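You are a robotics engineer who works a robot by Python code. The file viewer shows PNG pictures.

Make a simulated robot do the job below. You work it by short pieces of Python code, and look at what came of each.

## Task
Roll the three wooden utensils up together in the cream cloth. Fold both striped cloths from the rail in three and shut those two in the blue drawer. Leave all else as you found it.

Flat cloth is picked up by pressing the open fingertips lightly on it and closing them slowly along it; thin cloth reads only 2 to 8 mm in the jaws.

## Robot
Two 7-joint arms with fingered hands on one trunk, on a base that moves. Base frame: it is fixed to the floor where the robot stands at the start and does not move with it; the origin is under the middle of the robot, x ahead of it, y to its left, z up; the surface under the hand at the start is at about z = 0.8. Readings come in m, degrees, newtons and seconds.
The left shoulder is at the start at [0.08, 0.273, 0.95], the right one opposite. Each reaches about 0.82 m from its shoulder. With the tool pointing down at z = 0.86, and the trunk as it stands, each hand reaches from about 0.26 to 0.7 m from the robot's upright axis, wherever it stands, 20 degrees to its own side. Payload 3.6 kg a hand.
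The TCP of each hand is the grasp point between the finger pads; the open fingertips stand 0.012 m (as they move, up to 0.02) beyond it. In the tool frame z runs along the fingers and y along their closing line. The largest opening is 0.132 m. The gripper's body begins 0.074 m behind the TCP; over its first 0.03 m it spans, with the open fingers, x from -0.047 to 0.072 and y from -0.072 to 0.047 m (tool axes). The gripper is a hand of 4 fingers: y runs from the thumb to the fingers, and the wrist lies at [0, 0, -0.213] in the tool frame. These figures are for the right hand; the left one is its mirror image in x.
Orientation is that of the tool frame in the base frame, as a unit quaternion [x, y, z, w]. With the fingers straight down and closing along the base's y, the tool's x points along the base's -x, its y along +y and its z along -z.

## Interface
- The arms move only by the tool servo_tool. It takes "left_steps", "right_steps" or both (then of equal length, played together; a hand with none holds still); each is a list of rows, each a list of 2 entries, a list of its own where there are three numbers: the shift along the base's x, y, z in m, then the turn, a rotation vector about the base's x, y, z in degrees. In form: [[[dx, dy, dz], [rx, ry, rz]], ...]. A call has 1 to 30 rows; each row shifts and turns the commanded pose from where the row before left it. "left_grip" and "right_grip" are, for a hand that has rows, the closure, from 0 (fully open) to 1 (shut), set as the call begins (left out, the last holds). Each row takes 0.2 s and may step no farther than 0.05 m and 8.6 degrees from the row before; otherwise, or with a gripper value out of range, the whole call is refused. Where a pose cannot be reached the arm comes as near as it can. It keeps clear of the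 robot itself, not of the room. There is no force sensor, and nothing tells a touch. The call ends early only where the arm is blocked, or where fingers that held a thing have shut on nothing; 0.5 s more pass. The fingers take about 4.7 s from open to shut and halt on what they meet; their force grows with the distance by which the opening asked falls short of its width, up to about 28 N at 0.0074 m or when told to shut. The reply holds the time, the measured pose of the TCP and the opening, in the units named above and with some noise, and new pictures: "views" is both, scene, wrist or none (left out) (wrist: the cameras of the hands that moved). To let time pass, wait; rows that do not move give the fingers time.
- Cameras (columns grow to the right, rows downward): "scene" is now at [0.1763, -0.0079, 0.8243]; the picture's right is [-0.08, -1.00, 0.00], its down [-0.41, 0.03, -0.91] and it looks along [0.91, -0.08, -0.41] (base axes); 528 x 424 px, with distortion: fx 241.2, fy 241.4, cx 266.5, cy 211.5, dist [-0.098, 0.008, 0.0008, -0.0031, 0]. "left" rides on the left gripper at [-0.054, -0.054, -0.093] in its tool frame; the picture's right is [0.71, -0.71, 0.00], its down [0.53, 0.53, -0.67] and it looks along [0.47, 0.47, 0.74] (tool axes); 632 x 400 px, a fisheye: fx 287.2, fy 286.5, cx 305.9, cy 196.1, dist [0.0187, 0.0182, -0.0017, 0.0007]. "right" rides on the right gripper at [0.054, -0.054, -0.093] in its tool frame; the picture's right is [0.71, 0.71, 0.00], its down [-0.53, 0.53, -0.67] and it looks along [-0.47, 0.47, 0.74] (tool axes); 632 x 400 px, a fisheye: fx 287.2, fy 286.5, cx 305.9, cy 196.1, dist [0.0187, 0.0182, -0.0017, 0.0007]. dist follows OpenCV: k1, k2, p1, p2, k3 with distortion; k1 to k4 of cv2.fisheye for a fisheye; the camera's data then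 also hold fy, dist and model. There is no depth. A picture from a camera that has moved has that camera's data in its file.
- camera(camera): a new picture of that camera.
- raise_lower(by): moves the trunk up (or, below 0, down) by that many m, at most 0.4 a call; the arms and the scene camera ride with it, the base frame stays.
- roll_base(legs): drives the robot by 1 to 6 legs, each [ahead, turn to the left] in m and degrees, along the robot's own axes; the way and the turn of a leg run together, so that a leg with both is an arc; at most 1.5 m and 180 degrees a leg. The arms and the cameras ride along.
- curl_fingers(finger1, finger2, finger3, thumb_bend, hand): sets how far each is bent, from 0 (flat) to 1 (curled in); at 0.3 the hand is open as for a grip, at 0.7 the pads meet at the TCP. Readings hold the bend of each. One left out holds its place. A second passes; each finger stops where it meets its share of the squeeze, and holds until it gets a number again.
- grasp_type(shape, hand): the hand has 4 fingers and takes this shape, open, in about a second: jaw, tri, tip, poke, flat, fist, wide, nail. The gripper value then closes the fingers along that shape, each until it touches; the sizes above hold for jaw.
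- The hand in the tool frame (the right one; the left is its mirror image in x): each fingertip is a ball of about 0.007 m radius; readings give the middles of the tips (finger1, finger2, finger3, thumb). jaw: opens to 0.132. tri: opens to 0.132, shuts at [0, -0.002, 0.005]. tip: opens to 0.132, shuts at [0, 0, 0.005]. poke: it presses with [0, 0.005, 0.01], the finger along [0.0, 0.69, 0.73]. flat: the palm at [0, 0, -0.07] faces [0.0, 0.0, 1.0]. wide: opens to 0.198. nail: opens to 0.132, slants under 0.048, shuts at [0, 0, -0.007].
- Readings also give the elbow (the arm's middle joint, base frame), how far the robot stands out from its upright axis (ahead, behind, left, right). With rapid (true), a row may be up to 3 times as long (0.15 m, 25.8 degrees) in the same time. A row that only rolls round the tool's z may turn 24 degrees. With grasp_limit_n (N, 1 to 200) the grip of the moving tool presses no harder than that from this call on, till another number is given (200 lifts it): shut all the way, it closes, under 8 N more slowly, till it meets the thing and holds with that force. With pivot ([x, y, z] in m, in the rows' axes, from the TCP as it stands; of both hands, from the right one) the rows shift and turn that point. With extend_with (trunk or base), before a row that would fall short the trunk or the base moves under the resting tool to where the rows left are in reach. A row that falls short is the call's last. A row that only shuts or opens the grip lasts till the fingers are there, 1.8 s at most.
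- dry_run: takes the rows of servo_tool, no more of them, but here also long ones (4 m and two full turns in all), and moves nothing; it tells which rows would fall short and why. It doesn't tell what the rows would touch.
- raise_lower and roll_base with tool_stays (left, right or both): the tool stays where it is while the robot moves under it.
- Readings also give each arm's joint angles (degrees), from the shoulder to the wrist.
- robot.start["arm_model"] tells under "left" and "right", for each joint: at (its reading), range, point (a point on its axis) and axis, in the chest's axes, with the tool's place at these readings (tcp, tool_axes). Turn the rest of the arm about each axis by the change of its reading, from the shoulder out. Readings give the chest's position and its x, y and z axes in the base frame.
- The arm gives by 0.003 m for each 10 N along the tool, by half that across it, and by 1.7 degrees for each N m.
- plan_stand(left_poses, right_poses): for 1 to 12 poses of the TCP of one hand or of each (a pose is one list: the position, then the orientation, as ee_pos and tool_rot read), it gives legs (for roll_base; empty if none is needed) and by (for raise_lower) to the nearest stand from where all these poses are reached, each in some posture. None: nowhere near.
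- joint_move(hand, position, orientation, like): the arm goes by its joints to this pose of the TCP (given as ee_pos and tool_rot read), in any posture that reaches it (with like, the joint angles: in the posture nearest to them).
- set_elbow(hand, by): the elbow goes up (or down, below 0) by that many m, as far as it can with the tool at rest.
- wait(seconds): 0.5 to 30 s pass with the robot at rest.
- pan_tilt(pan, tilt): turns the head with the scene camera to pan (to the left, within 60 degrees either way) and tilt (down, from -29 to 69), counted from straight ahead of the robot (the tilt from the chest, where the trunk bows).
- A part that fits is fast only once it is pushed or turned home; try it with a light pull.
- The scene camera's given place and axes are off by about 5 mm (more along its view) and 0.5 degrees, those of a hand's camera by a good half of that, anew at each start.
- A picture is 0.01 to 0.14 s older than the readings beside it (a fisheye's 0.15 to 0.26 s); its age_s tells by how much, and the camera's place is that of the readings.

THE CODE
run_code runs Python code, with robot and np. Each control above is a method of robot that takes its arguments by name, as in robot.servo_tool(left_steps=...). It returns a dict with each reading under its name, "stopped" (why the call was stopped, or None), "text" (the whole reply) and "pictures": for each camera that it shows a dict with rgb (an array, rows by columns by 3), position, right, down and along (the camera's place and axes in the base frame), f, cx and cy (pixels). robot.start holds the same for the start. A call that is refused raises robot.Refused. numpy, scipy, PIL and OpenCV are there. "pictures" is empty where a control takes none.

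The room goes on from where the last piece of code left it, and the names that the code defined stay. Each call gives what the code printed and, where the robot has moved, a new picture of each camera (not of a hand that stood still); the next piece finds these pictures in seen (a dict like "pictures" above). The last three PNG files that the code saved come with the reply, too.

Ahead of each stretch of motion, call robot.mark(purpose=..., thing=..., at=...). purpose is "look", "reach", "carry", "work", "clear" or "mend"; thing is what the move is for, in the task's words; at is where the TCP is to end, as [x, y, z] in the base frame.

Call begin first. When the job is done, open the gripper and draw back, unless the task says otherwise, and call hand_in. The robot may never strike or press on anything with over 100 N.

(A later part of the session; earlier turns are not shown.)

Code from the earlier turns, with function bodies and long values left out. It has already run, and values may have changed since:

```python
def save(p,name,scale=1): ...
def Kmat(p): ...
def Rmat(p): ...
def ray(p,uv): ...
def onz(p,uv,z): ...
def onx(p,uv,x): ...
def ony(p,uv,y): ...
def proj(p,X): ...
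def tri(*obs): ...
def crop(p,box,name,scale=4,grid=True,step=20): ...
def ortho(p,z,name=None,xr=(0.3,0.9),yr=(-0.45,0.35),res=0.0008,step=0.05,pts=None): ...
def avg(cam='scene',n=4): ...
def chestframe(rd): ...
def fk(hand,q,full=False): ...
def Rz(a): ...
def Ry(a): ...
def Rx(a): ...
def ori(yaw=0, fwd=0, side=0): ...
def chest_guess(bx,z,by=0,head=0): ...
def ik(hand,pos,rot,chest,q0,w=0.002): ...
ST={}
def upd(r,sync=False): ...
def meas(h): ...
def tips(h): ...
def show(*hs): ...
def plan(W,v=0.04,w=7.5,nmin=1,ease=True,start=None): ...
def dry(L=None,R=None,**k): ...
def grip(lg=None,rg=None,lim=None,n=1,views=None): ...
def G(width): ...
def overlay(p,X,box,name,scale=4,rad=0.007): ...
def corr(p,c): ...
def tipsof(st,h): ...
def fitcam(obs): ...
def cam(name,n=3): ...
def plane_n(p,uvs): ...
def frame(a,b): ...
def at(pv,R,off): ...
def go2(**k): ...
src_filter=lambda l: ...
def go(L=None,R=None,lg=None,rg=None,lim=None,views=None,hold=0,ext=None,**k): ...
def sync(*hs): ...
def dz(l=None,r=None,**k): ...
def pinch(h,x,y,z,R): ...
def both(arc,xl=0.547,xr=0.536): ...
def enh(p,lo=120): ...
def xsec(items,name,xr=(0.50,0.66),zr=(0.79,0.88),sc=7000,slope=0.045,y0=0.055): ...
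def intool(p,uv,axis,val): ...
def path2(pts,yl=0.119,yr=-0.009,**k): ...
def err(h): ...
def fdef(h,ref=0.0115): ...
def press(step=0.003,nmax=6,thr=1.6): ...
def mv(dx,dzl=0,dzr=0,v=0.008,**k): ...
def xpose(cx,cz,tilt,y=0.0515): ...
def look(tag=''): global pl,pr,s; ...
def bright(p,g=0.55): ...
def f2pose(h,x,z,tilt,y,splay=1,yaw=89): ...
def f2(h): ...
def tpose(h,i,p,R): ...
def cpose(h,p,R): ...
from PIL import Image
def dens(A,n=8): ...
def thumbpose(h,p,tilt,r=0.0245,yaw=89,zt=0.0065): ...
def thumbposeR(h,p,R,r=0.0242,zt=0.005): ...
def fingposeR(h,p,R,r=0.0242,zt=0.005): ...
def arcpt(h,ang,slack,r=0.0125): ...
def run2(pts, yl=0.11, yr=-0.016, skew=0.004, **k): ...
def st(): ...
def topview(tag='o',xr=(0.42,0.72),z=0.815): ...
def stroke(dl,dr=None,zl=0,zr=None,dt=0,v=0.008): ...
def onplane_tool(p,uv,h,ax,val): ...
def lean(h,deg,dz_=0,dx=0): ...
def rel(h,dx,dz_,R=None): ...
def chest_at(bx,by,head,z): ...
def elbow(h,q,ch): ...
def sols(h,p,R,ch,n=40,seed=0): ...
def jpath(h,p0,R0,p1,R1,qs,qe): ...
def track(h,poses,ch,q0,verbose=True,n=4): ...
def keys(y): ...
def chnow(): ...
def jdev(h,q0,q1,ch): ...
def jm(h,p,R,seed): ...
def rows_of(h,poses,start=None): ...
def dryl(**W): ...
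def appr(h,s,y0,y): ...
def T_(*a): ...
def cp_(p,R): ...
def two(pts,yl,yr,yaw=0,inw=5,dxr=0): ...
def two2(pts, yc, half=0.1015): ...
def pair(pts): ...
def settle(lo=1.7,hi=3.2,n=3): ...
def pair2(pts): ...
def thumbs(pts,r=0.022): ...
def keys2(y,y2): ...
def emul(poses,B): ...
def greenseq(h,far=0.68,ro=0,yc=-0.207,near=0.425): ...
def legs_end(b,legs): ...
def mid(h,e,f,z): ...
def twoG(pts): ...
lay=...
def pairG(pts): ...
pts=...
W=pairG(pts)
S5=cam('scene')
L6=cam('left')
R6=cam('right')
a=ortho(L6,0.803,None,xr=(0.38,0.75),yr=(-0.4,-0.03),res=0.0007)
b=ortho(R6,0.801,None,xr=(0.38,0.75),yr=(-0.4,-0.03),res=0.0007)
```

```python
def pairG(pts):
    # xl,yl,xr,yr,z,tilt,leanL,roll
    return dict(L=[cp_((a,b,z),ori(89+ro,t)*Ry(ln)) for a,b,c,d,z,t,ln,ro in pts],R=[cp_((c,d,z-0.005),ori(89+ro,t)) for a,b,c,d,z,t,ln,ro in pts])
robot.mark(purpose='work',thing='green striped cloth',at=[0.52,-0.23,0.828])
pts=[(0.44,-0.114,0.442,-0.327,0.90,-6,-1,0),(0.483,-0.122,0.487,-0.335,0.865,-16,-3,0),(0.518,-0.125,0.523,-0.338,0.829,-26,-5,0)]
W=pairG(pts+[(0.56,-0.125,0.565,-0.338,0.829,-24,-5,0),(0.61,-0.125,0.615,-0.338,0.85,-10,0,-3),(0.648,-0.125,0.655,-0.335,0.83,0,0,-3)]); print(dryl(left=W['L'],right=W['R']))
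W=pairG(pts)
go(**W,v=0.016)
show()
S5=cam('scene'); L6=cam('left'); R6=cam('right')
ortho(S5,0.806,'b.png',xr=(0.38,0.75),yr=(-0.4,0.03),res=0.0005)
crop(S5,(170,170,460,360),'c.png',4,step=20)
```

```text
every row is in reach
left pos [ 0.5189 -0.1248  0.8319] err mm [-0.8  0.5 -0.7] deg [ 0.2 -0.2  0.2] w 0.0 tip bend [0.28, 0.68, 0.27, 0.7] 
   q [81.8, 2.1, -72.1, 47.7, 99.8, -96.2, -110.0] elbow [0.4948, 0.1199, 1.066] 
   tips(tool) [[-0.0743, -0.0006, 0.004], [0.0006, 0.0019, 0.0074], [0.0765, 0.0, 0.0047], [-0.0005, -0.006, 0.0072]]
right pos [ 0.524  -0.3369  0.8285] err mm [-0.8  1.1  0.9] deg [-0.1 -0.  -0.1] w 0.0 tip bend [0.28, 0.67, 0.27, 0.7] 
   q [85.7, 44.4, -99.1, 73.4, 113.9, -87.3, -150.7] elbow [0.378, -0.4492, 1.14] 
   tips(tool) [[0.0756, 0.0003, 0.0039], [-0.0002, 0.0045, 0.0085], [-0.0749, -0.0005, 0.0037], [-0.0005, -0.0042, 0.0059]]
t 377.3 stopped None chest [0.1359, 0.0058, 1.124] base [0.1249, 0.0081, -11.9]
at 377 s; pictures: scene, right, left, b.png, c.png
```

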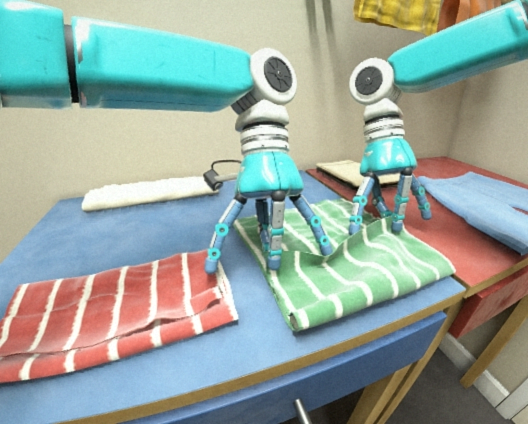

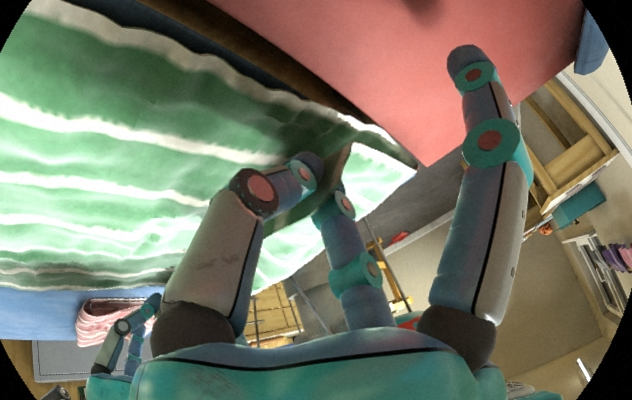

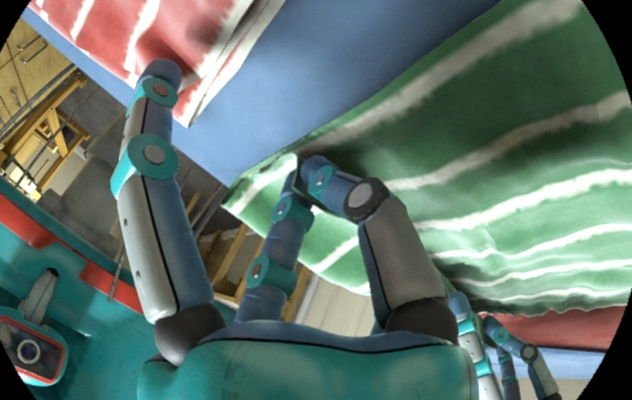

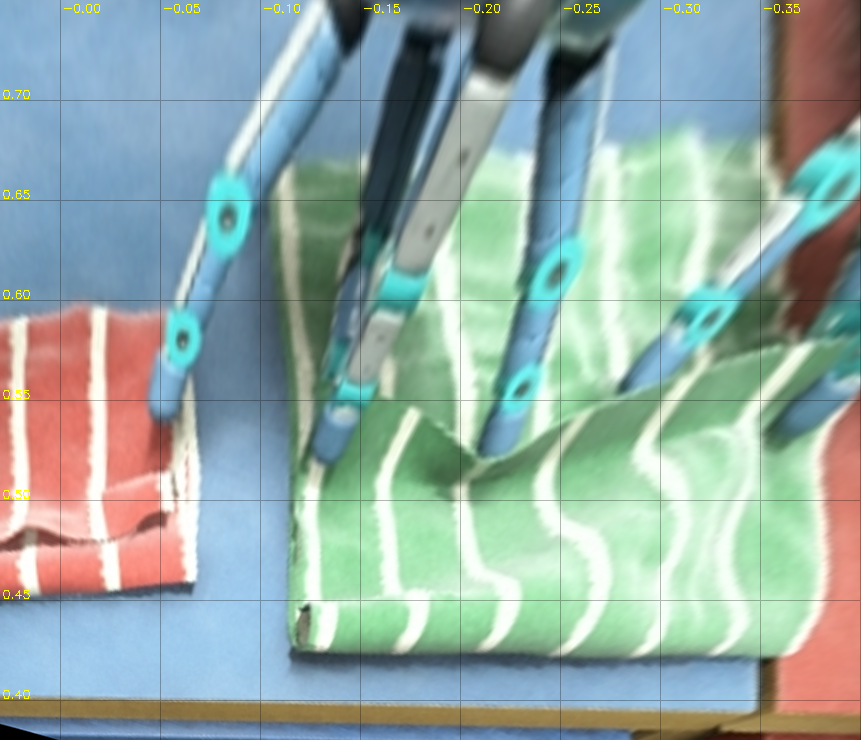

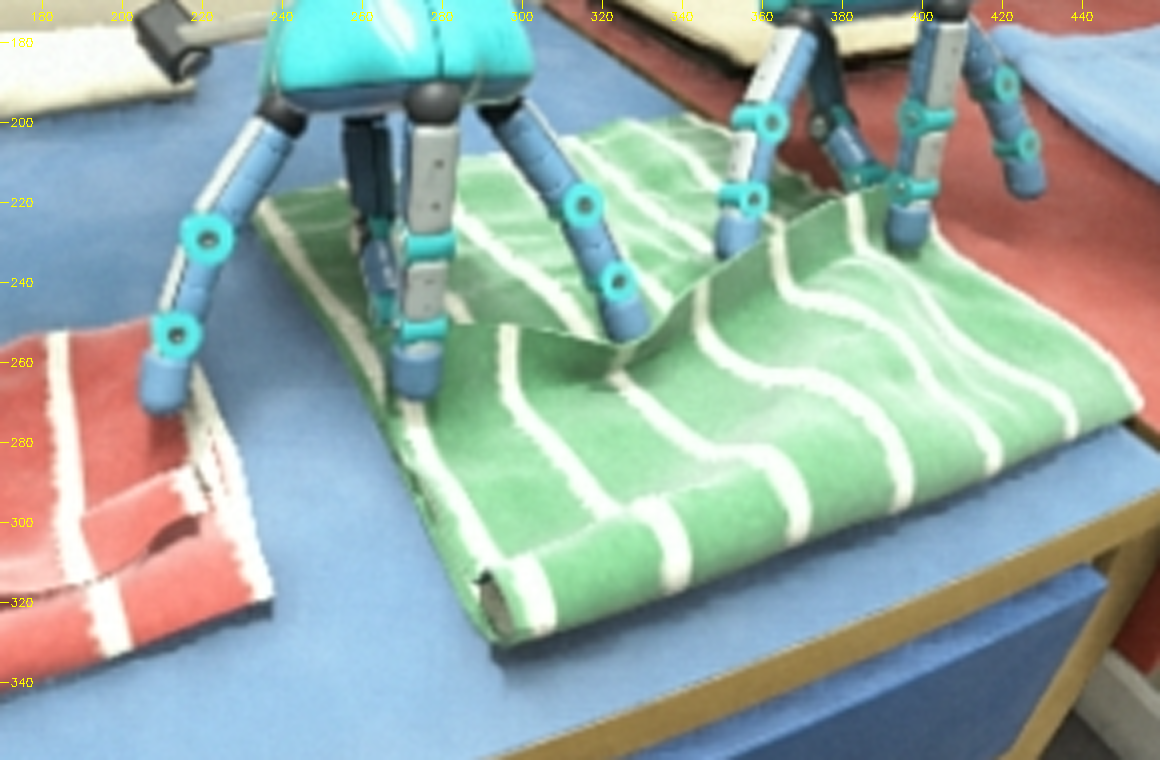

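```python
robot.mark(purpose='reach',thing='far end of the green striped cloth',at=[0.637,-0.23,0.84])
pts=[(0.524,-0.125,0.529,-0.338,0.829,-26,-5,0),(0.535,-0.125,0.54,-0.338,0.829,-26,-5,0),(0.565,-0.125,0.57,-0.338,0.832,-22,-4,0),(0.605,-0.125,0.612,-0.337,0.848,-10,-1,-1),(0.632,-0.125,0.641,-0.335,0.838,0,0,-2)]
W=pairG(pts); print(dryl(left=W['L'],right=W['R']))
go(**W,lg=G(0.043),rg=G(0.043),v=[0.002,0.004,0.012,0.02,0.02])
show()
S5=cam('scene'); L6=cam('left'); R6=cam('right')
ortho(S5,0.804,'b.png',xr=(0.38,0.75),yr=(-0.4,0.03),res=0.0005)
a=ortho(L6,0.803,None,xr=(0.58,0.72),yr=(-0.2,-0.06),res=0.0003,step=0.02,pts=tips('left')); b=ortho(R6,0.799,None,xr=(0.58,0.72),yr=(-0.40,-0.26),res=0.0003,step=0.02,pts=tips('right'))
Image.fromarray(np.hstack([a,b])).save('a.png')
crop(S5,(170,170,460,360),'c.png',4,step=20)
```

```text
every row is in reach
left pos [ 0.6314 -0.1245  0.8413] err mm [-0.6  0.5 -0.7] deg [-0.2  0.   0.1] w 0.0431 tip bend [0.05, 0.57, 0.05, 0.57] 
   q [87.0, 7.8, -78.3, 50.8, 86.8, -81.5, -111.6] elbow [0.511, 0.1371, 1.1] 
   tips(tool) [[-0.0961, -0.0006, -0.0097], [0.0, 0.028, 0.0048], [0.096, 0.0003, -0.0091], [0.0012, -0.028, 0.0042]]
right pos [ 0.64   -0.3353  0.8369] err mm [-1.  -0.3 -0.1] deg [0.1 0.1 0.2] w 0.0462 tip bend [0.04, 0.57, 0.05, 0.56] 
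   q [87.3, 42.2, -96.4, 67.0, 102.8, -69.2, -149.5] elbow [0.386, -0.4371, 1.148] 
   tips(tool) [[0.097, 0.0, -0.0103], [0.0009, 0.0287, 0.0053], [-0.0957, -0.0004, -0.01], [0.0004, -0.0291, 0.0043]]
t 382.0 stopped None chest [0.1358, 0.006, 1.1259] base [0.1249, 0.0081, -11.9]
at 382 s; pictures: scene, right, left, b.png, a.png, c.png
```

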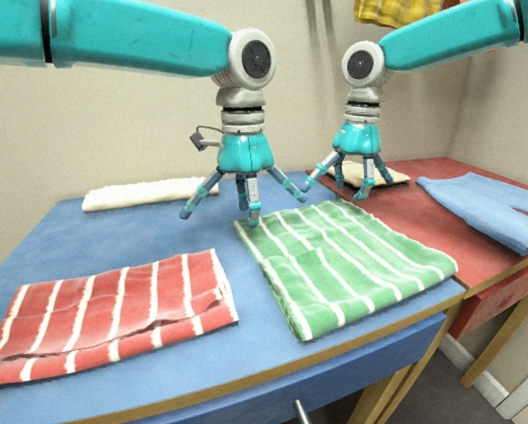

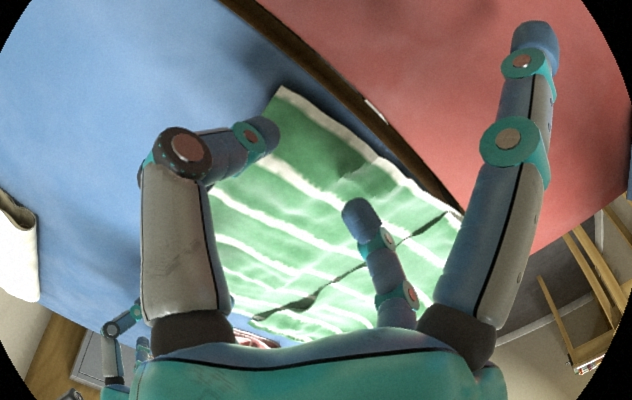

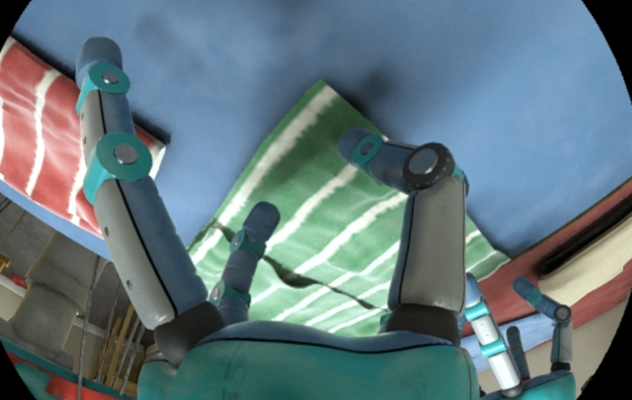

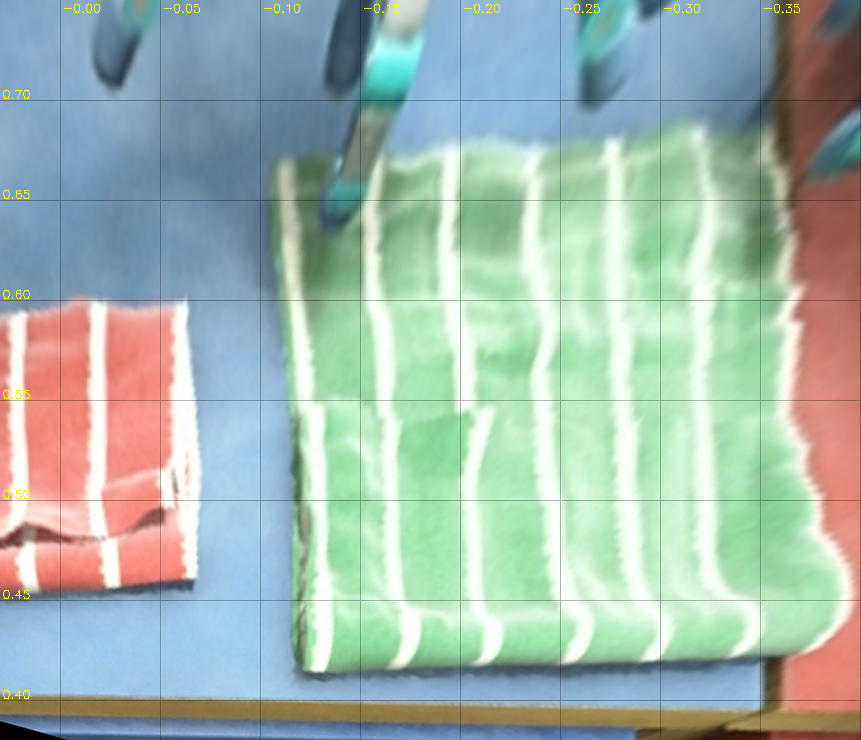

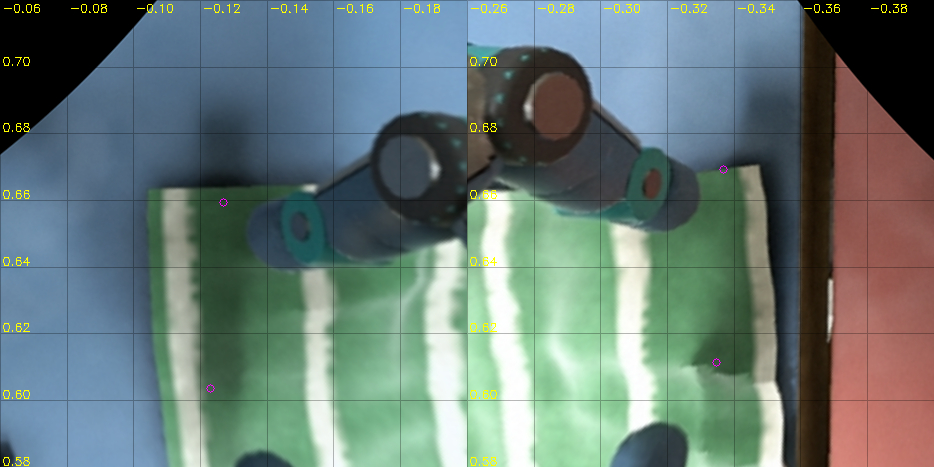

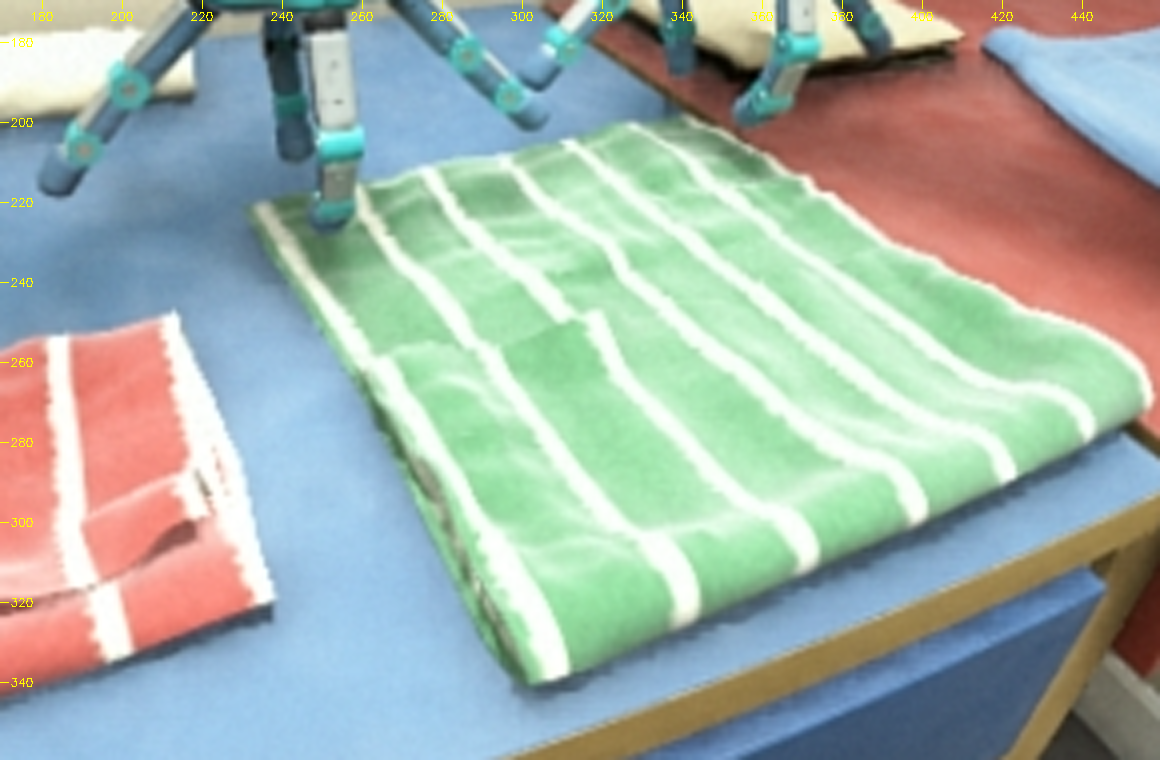

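```python
robot.mark(purpose='reach',thing='far end of the green striped cloth',at=[0.63,-0.227,0.812])
O=ori(86.5,0)
go(L=[([0.629,-0.122,0.8145],O)],R=[([0.633,-0.330,0.8075],O)],v=0.009)
show(); print(err('left'),err('right')); print(tips('left'),tips('right'))
```

```text
left pos [ 0.6283 -0.122   0.8164] err mm [-0.7  0.   1.9] deg [-0.2  0.   0.1] w 0.0437 tip bend [0.05, 0.57, 0.05, 0.57] 
   q [84.5, 6.9, -79.1, 50.3, 85.2, -79.4, -112.3] elbow [0.509, 0.1368, 1.0851] 
   tips(tool) [[-0.0961, -0.0006, -0.0097], [0.0, 0.028, 0.0048], [0.096, 0.0003, -0.0091], [0.0012, -0.028, 0.0042]]
right pos [ 0.632  -0.3301  0.8084] err mm [-1.  -0.1  0.9] deg [0.2 0.1 0.2] w 0.0442 tip bend [0.05, 0.59, 0.06, 0.57] 
   q [84.7, 41.3, -96.8, 67.9, 100.7, -66.5, -147.3] elbow [0.385, -0.4371, 1.133] 
   tips(tool) [[0.0956, 0.0001, -0.0092], [-0.0002, 0.0256, 0.0046], [-0.0958, -0.0003, -0.0088], [-0.0006, -0.0274, 0.0036]]
t 383.6 stopped None chest [0.1354, 0.006, 1.1259] base [0.1249, 0.0081, -11.9]
1.9000000000000128 0.9000000000000119
[[ 0.6346 -0.0261  0.8258]
 [ 0.6003 -0.1204  0.8116]
 [ 0.6223 -0.2178  0.8258]
 [ 0.6562 -0.1249  0.8122]] [[ 0.6264 -0.4256  0.8172]
 [ 0.6064 -0.3284  0.8038]
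 [ 0.6379 -0.2345  0.8176]
 [ 0.6594 -0.3311  0.8048]]
at 384 s; pictures: scene, right, left
```

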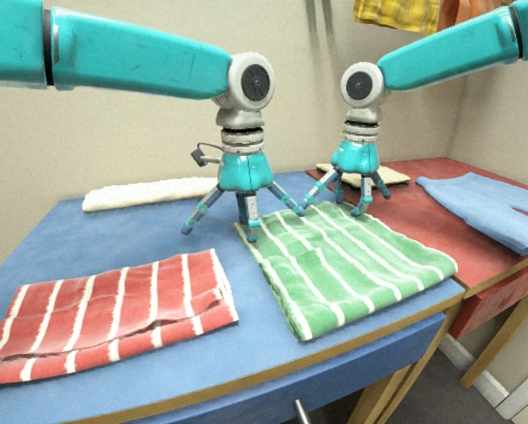

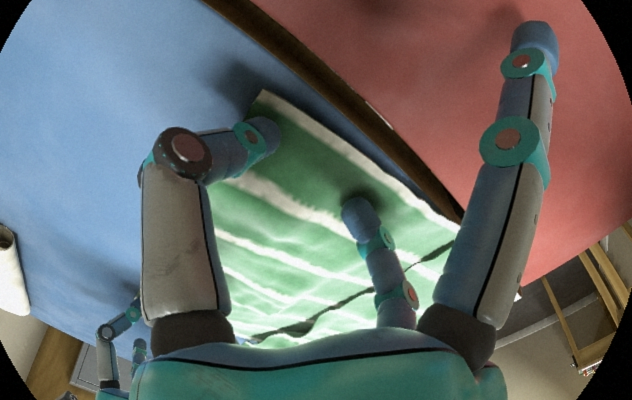

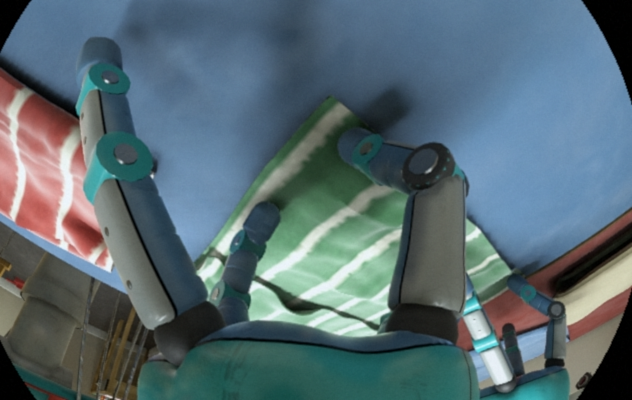

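```python
dz(-0.0013,-0.003)
print(err('left'),err('right'))
grip(lg=1,rg=1,lim=15,n=1)
show()
if max(ST['left_grip_width'],ST['right_grip_width'])>0.009:
    grip(lg=1,rg=1,n=1); show()
L3=cam('left'); R3=cam('right'); S5=cam('scene')
Image.fromarray(np.hstack([crop(L3,(200,80,420,290),None,3),crop(R3,(200,80,420,290),None,3)])).save('b.png')
ortho(S5,0.806,'a.png',xr=(0.38,0.75),yr=(-0.4,0.03),res=0.0005)
```

```text
{'left': ([0.6281, -0.1222, 0.8163], np.float64(3.1)), 'right': ([0.6325, -0.3297, 0.8076], np.float64(3.1))}
3.0999999999999917 3.0999999999999917
left pos [ 0.628  -0.1218  0.8165] err mm [-1.   0.2  3.3] deg [-0.3  0.   0.1] w 0.0 tip bend [0.17, 0.69, 0.17, 0.7] 
   q [84.5, 6.9, -79.1, 50.2, 85.2, -79.4, -112.3] elbow [0.5089, 0.137, 1.0851] 
   tips(tool) [[-0.0864, 0.0001, -0.0009], [0.0001, 0.009, 0.0046], [0.0838, 0.0003, -0.0005], [-0.0002, -0.0026, 0.0048]]
right pos [ 0.6333 -0.3296  0.8091] err mm [0.3 0.4 4.6] deg [ 0.2 -0.2  0.2] w 0.0 tip bend [0.15, 0.69, 0.15, 0.7] 
   q [84.6, 41.2, -96.7, 67.7, 100.6, -66.4, -147.4] elbow [0.3859, -0.436, 1.132] 
   tips(tool) [[0.0875, 0.0, -0.0017], [-0.0006, 0.0077, 0.0062], [-0.0873, -0.0003, -0.0019], [-0.0005, -0.0047, 0.0061]]
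t 387.1 stopped None chest [0.1346, 0.0064, 1.1257] base [0.1249, 0.0081, -11.9]
at 388 s; pictures: scene, right, left, b.png, a.png
```

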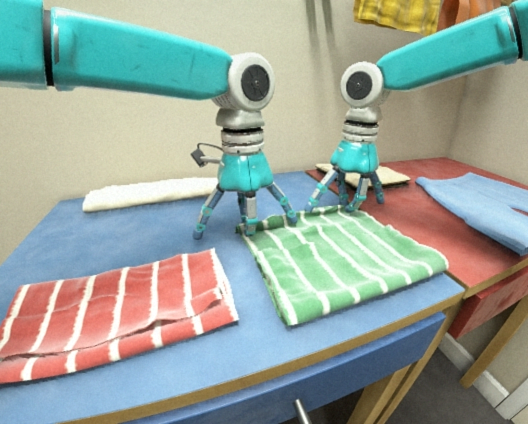

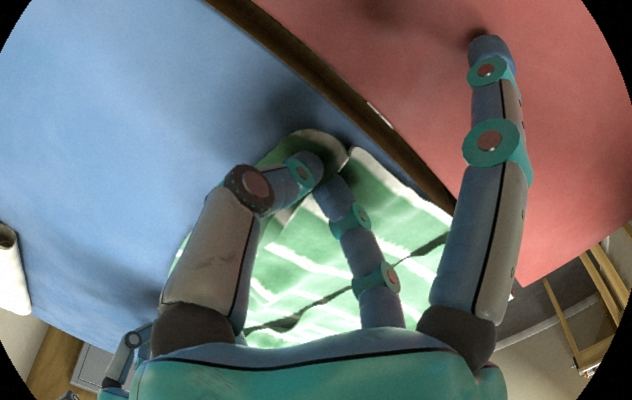

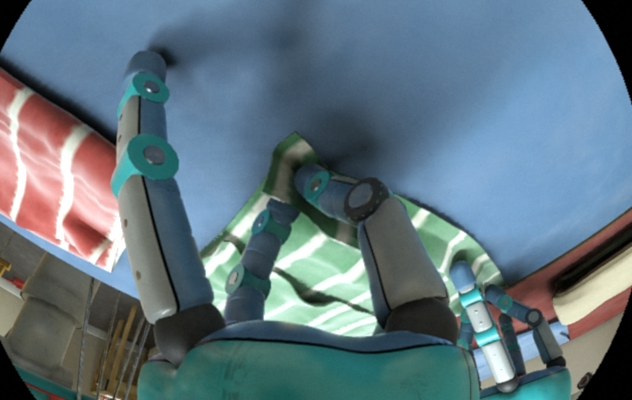

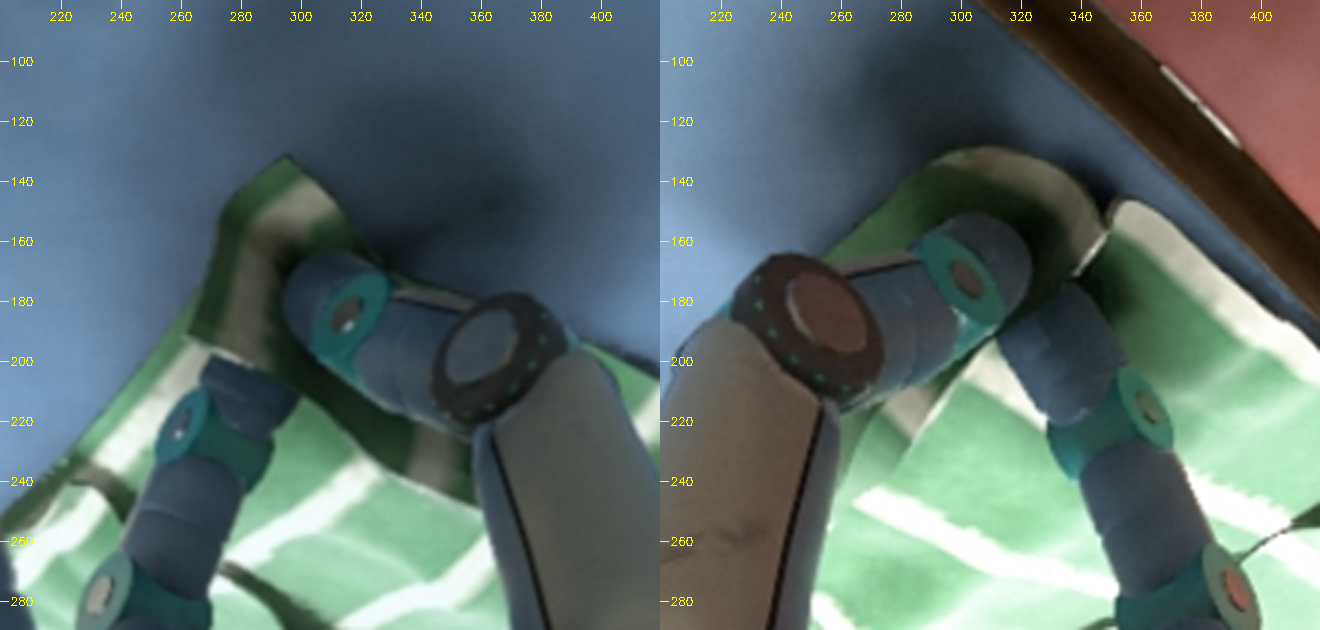

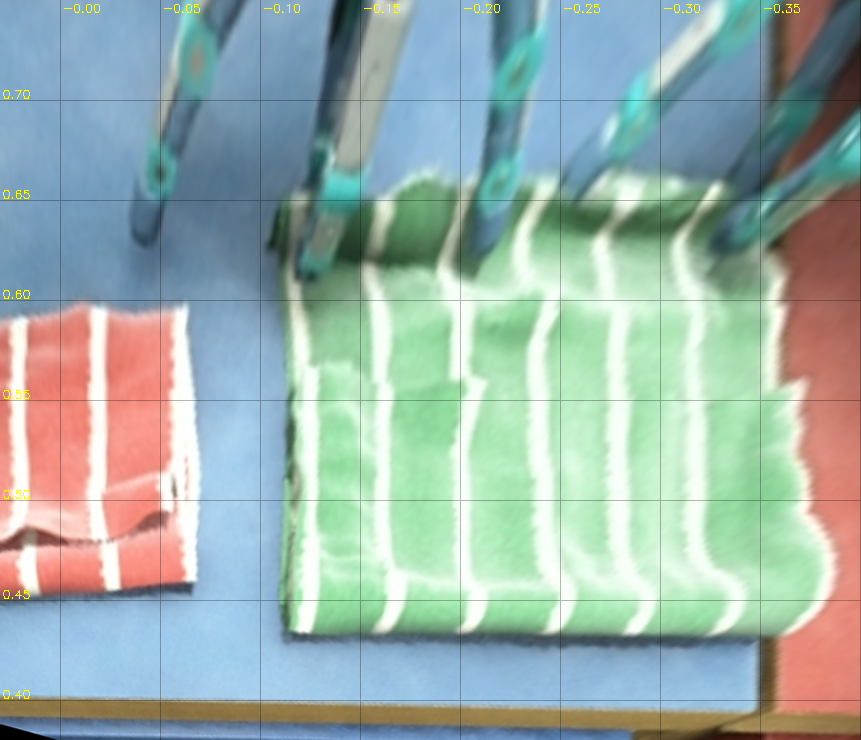

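```python
def pairH(pts):
    # xl,yl,zl,xr,yr,zr,tilt,leanL,roll (told frame of each hand, tips' centre)
    return dict(L=[cp_((a,b,c),ori(89+ro,t)*Ry(ln)) for a,b,c,d,e,f,t,ln,ro in pts],R=[cp_((d,e,f),ori(89+ro,t)) for a,b,c,d,e,f,t,ln,ro in pts])
robot.mark(purpose='work',thing='green striped cloth',at=[0.494,-0.233,0.83])
pts=[(0.626,-0.122,0.824,0.631,-0.330,0.817,1,0,-2.5),(0.615,-0.123,0.846,0.62,-0.331,0.840,4,0,-2.5),(0.59,-0.125,0.868,0.594,-0.333,0.862,12,-1,-2),(0.555,-0.127,0.874,0.559,-0.335,0.868,22,-3,-1),(0.52,-0.128,0.858,0.523,-0.337,0.852,31,-5,0),(0.493,-0.129,0.832,0.496,-0.338,0.825,37,-6,0)]
W=pairH(pts); print(dryl(left=W['L'],right=W['R']))
W1=pairH(pts[:3]); go(**W1,v=0.014)
show()
S5=cam('scene'); crop(S5,(170,130,460,350),'c.png',4,step=20)
```

```text
every row is in reach
left pos [ 0.5886 -0.1245  0.8711] err mm [-0.6  0.6 -0.8] deg [-0.1  0.4  0. ] w 0.0 tip bend [0.27, 0.69, 0.28, 0.7] 
   q [91.7, 13.6, -82.6, 75.9, 78.9, -81.5, -89.4] elbow [0.5232, 0.157, 1.1299] 
   tips(tool) [[-0.0757, -0.0002, 0.0041], [0.0001, 0.009, 0.0046], [0.0744, 0.0007, 0.0043], [-0.0002, -0.0026, 0.0048]]
right pos [ 0.593  -0.3329  0.8667] err mm [-0.2  0.1  0.8] deg [-0.1  0.1  0.1] w 0.0 tip bend [0.28, 0.7, 0.27, 0.7] 
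   q [91.5, 57.8, -99.3, 97.8, 88.4, -57.7, -129.1] elbow [0.3362, -0.4941, 1.19] 
   tips(tool) [[0.0742, 0.0006, 0.0041], [0.0001, 0.0065, 0.0054], [-0.0763, 0.0004, 0.0045], [-0.0005, -0.0047, 0.0061]]
t 389.4 stopped None chest [0.1361, 0.006, 1.1244] base [0.1249, 0.0081, -11.9]
at 389 s; pictures: scene, right, left, c.png
```

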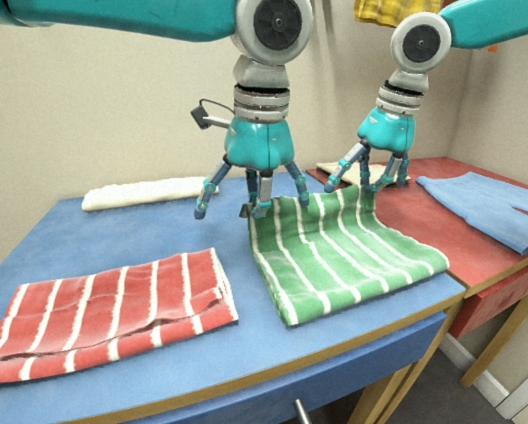

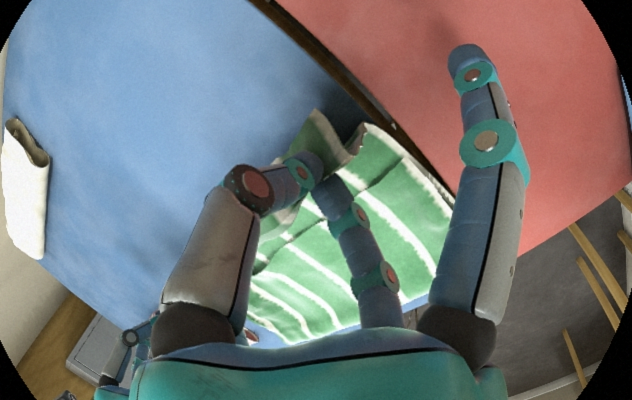

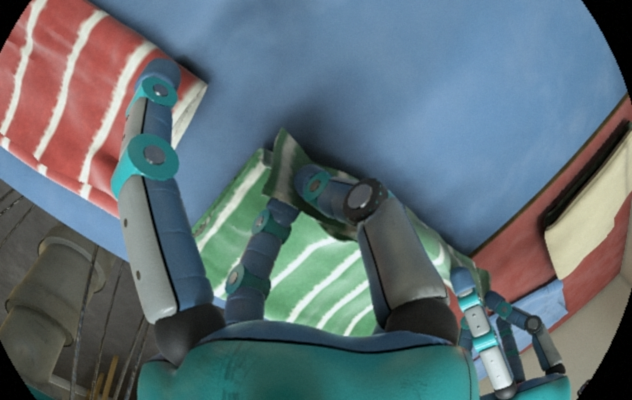

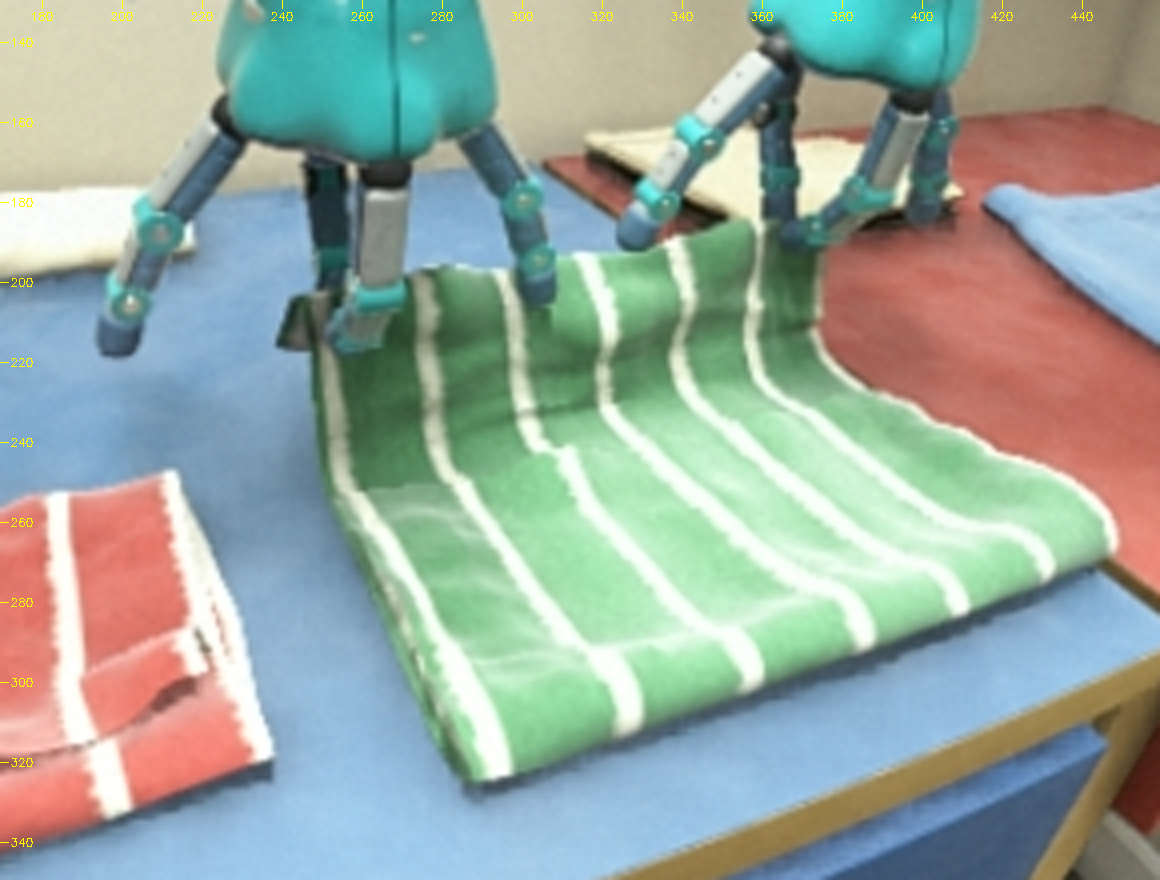

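```python
W2=pairH(pts[3:]); go(**W2,v=0.014)
show()
S5=cam('scene'); crop(S5,(190,170,480,360),'c.png',4,step=20)
L3=cam('left'); R3=cam('right')
Image.fromarray(np.hstack([crop(L3,(180,40,420,290),None,2.5),crop(R3,(200,40,440,290),None,2.5)])).save('b.png')
a=ortho(L3,0.81,None,xr=(0.42,0.62),yr=(-0.3,-0.05),res=0.0005,step=0.02,pts=tips('left')); b=ortho(R3,0.805,None,xr=(0.42,0.62),yr=(-0.40,-0.15),res=0.0005,step=0.02,pts=tips('right'))
Image.fromarray(np.hstack([a,b])).save('a.png')
```

```text
left pos [ 0.4896 -0.1288  0.8345] err mm [-1.   0.6 -0.7] deg [-0.  -0.1  0. ] w 0.0 tip bend [0.27, 0.68, 0.27, 0.7] 
   q [95.0, -1.6, -96.1, 91.2, 60.0, -94.3, -50.7] elbow [0.4831, 0.085, 1.12] 
   tips(tool) [[-0.0757, -0.0002, 0.0041], [0.0001, 0.009, 0.0046], [0.0762, 0.0007, 0.0039], [-0.0003, -0.0011, 0.0042]]
right pos [ 0.4926 -0.3383  0.8287] err mm [-1.  -0.3  0.5] deg [-0.  -0.1  0.1] w 0.0 tip bend [0.28, 0.7, 0.27, 0.7] 
   q [74.2, 73.8, -101.8, 133.7, 23.4, -54.9, -86.4] elbow [0.249, -0.558, 1.149] 
   tips(tool) [[0.0742, 0.0006, 0.0041], [0.0001, 0.0065, 0.0054], [-0.0763, 0.0004, 0.0045], [-0.0005, -0.0047, 0.0061]]
t 391.8 stopped None chest [0.1354, 0.0059, 1.1263] base [0.1249, 0.0081, -11.9]
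at 394 s; pictures: scene, right, left, c.png, b.png, a.png
```

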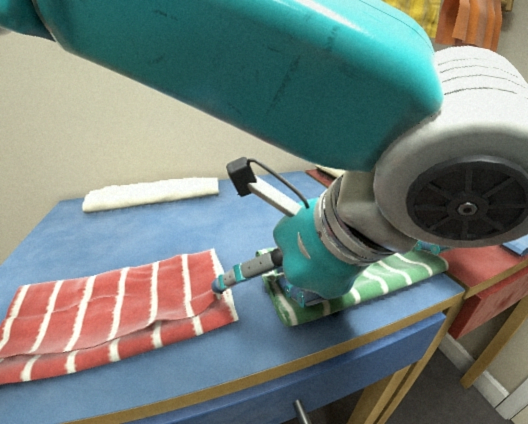

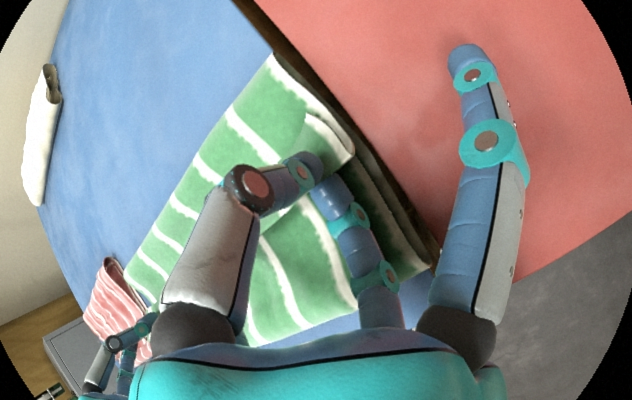

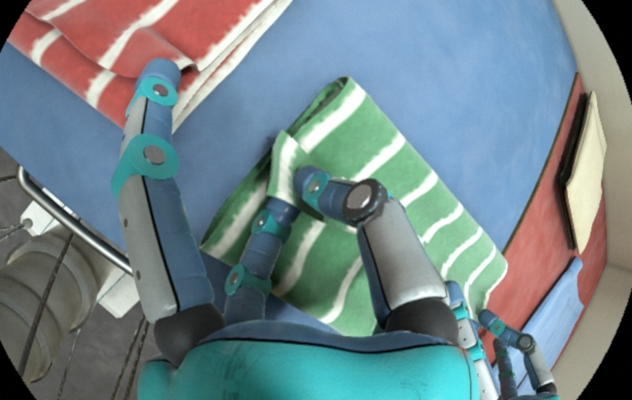

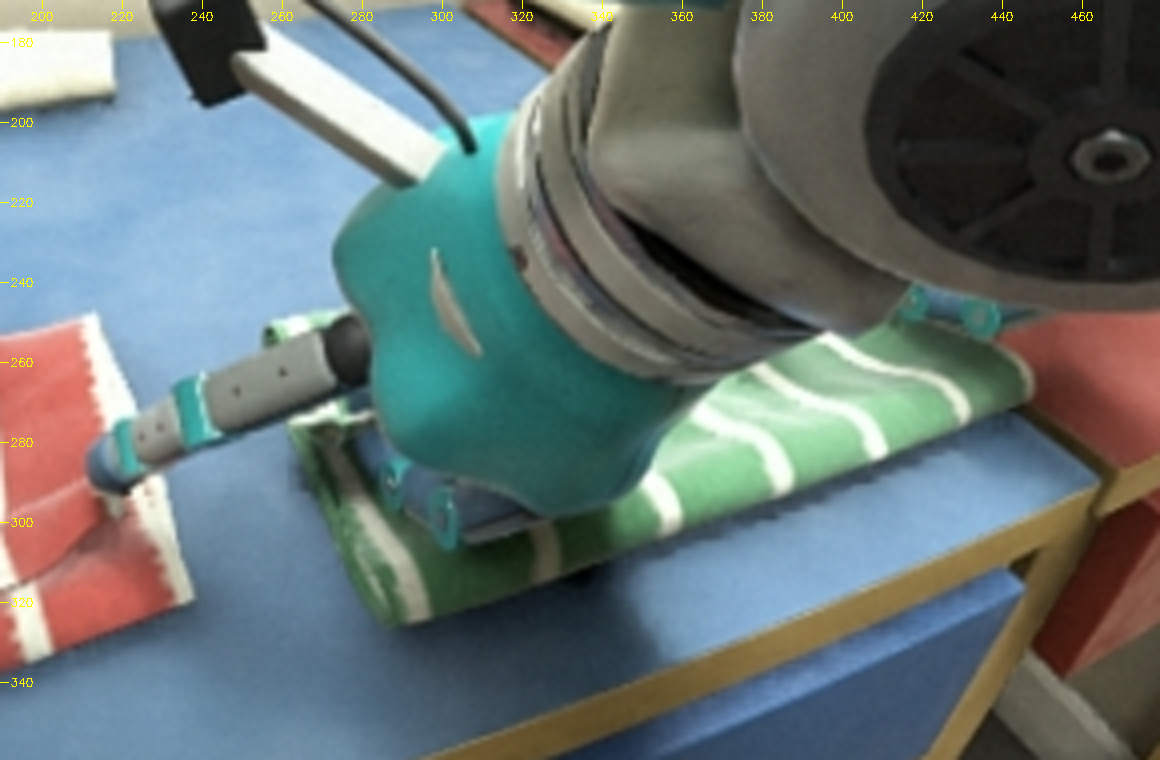

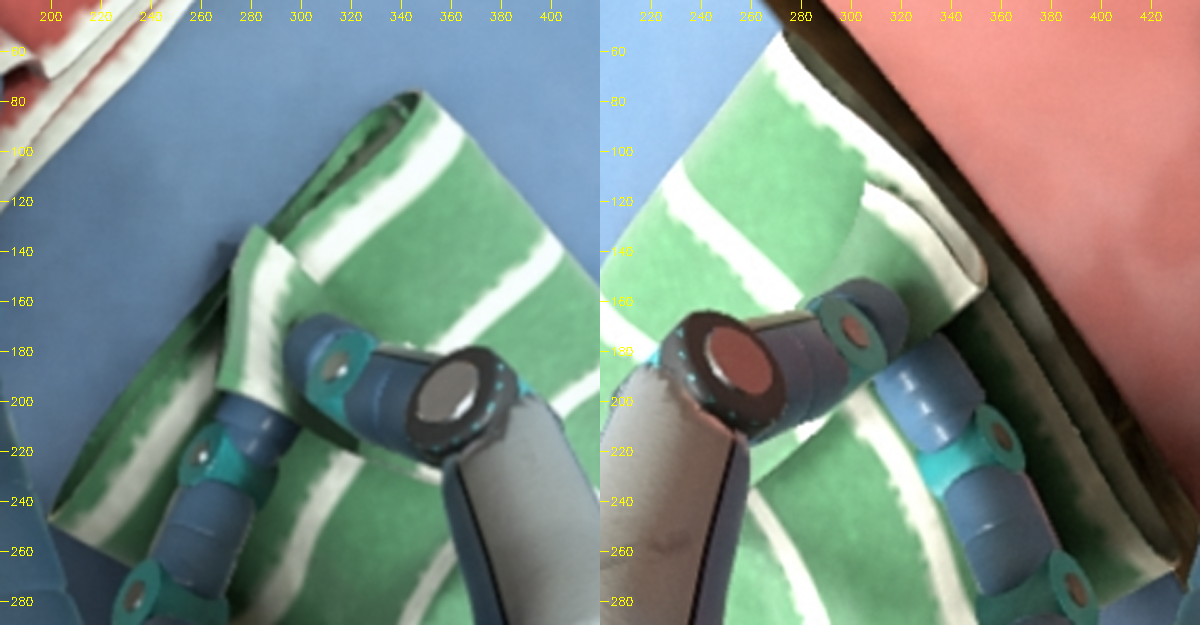

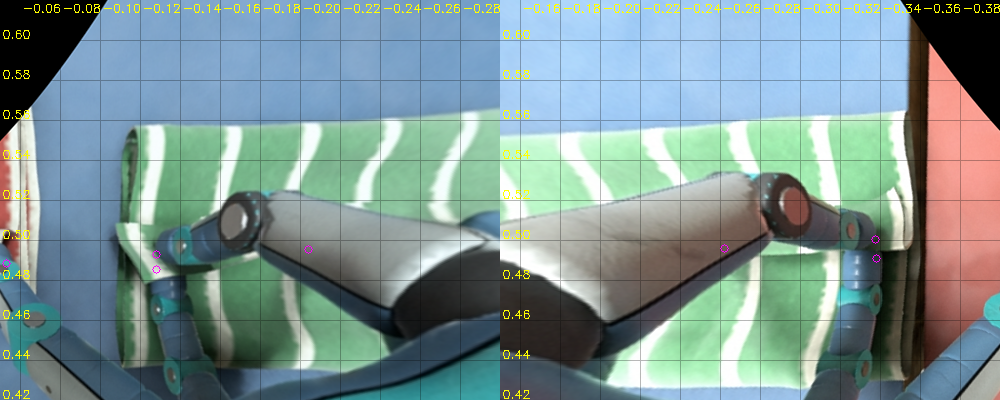

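```python
pts=[(0.486,-0.129,0.830,0.480,-0.339,0.823,32,-6,0)]
W=pairH(pts); 
def thumbsG(pts,r=0.022):
    # xl,yl,zl,xr,yr,zr,tilt,leanL,roll : thumb tip centre, told frame of each hand
    L=[];R=[]
    for a,b,c,d,e,f,t,ln,ro in pts:
        Rl=ori(89+ro,t)*Ry(ln); Rr=ori(89+ro,t)
        L.append((np.array([a,b,c])-Rl.apply([0,-r,0.005]),Rl)); R.append((np.array([d,e,f])-Rr.apply([0,-r,0.005]),Rr))
    return dict(L=L,R=R)
rel_=pairH([(0.484,-0.129,0.832,0.478,-0.339,0.825,31,-6,0),(0.481,-0.129,0.842,0.475,-0.339,0.835,27,-5,0),(0.485,-0.129,0.864,0.480,-0.339,0.857,14,-4,-1)])
hov=thumbsG([(0.525,-0.135,0.845,0.527,-0.338,0.838,-20,-3,-3)])
W2=dict(L=rel_['L']+hov['L'],R=rel_['R']+hov['R'])
print(dryl(left=W['L']+W2['L'],right=W['R']+W2['R']))
go(**W,v=0.008)
robot.mark(purpose='clear',thing='green striped cloth',at=[0.505,-0.236,0.855])
go(**W2,lg=G(0.03),rg=G(0.03),v=[0.0008,0.003,0.012,0.015],w=7)
show()
S5=cam('scene'); crop(S5,(190,170,480,360),'c.png',4,step=20)
L3=cam('left'); R3=cam('right')
a=ortho(L3,0.815,None,xr=(0.40,0.60),yr=(-0.3,-0.05),res=0.0005,step=0.02,pts=tips('left')); b=ortho(R3,0.808,None,xr=(0.40,0.60),yr=(-0.40,-0.15),res=0.0005,step=0.02,pts=tips('right'))
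Image.fromarray(np.hstack([a,b])).save('a.png')
ortho(S5,0.815,'b.png',xr=(0.38,0.62),yr=(-0.4,0.03),res=0.0005)
```

```text
every row is in reach
left pos [ 0.5054 -0.1334  0.8567] err mm [-0.7  0.3 -0.5] deg [0.1 0.2 0.3] w 0.0302 tip bend [0.06, 0.61, 0.04, 0.61] 
   q [83.3, 6.2, -72.1, 61.2, 97.9, -92.5, -102.8] elbow [0.5069, 0.1359, 1.0822] 
   tips(tool) [[-0.096, 0.0, -0.0091], [-0.0002, 0.0224, 0.0057], [0.0973, -0.0005, -0.0102], [-0.0002, -0.0216, 0.0055]]
right pos [ 0.5076 -0.3362  0.8506] err mm [-0.5  0.3  0.4] deg [ 0.3 -0.  -0. ] w 0.0311 tip bend [0.05, 0.61, 0.04, 0.61] 
   q [91.5, 51.6, -104.1, 87.3, 114.2, -78.3, -142.6] elbow [0.3579, -0.4722, 1.182] 
   tips(tool) [[0.096, -0.0003, -0.0084], [0.0, 0.0224, 0.005], [-0.097, -0.0006, -0.0104], [0.0002, -0.0214, 0.0046]]
t 398.6 stopped None chest [0.1354, 0.006, 1.1265] base [0.1249, 0.0081, -11.9]
at 399 s; pictures: scene, right, left, c.png, a.png, b.png
```

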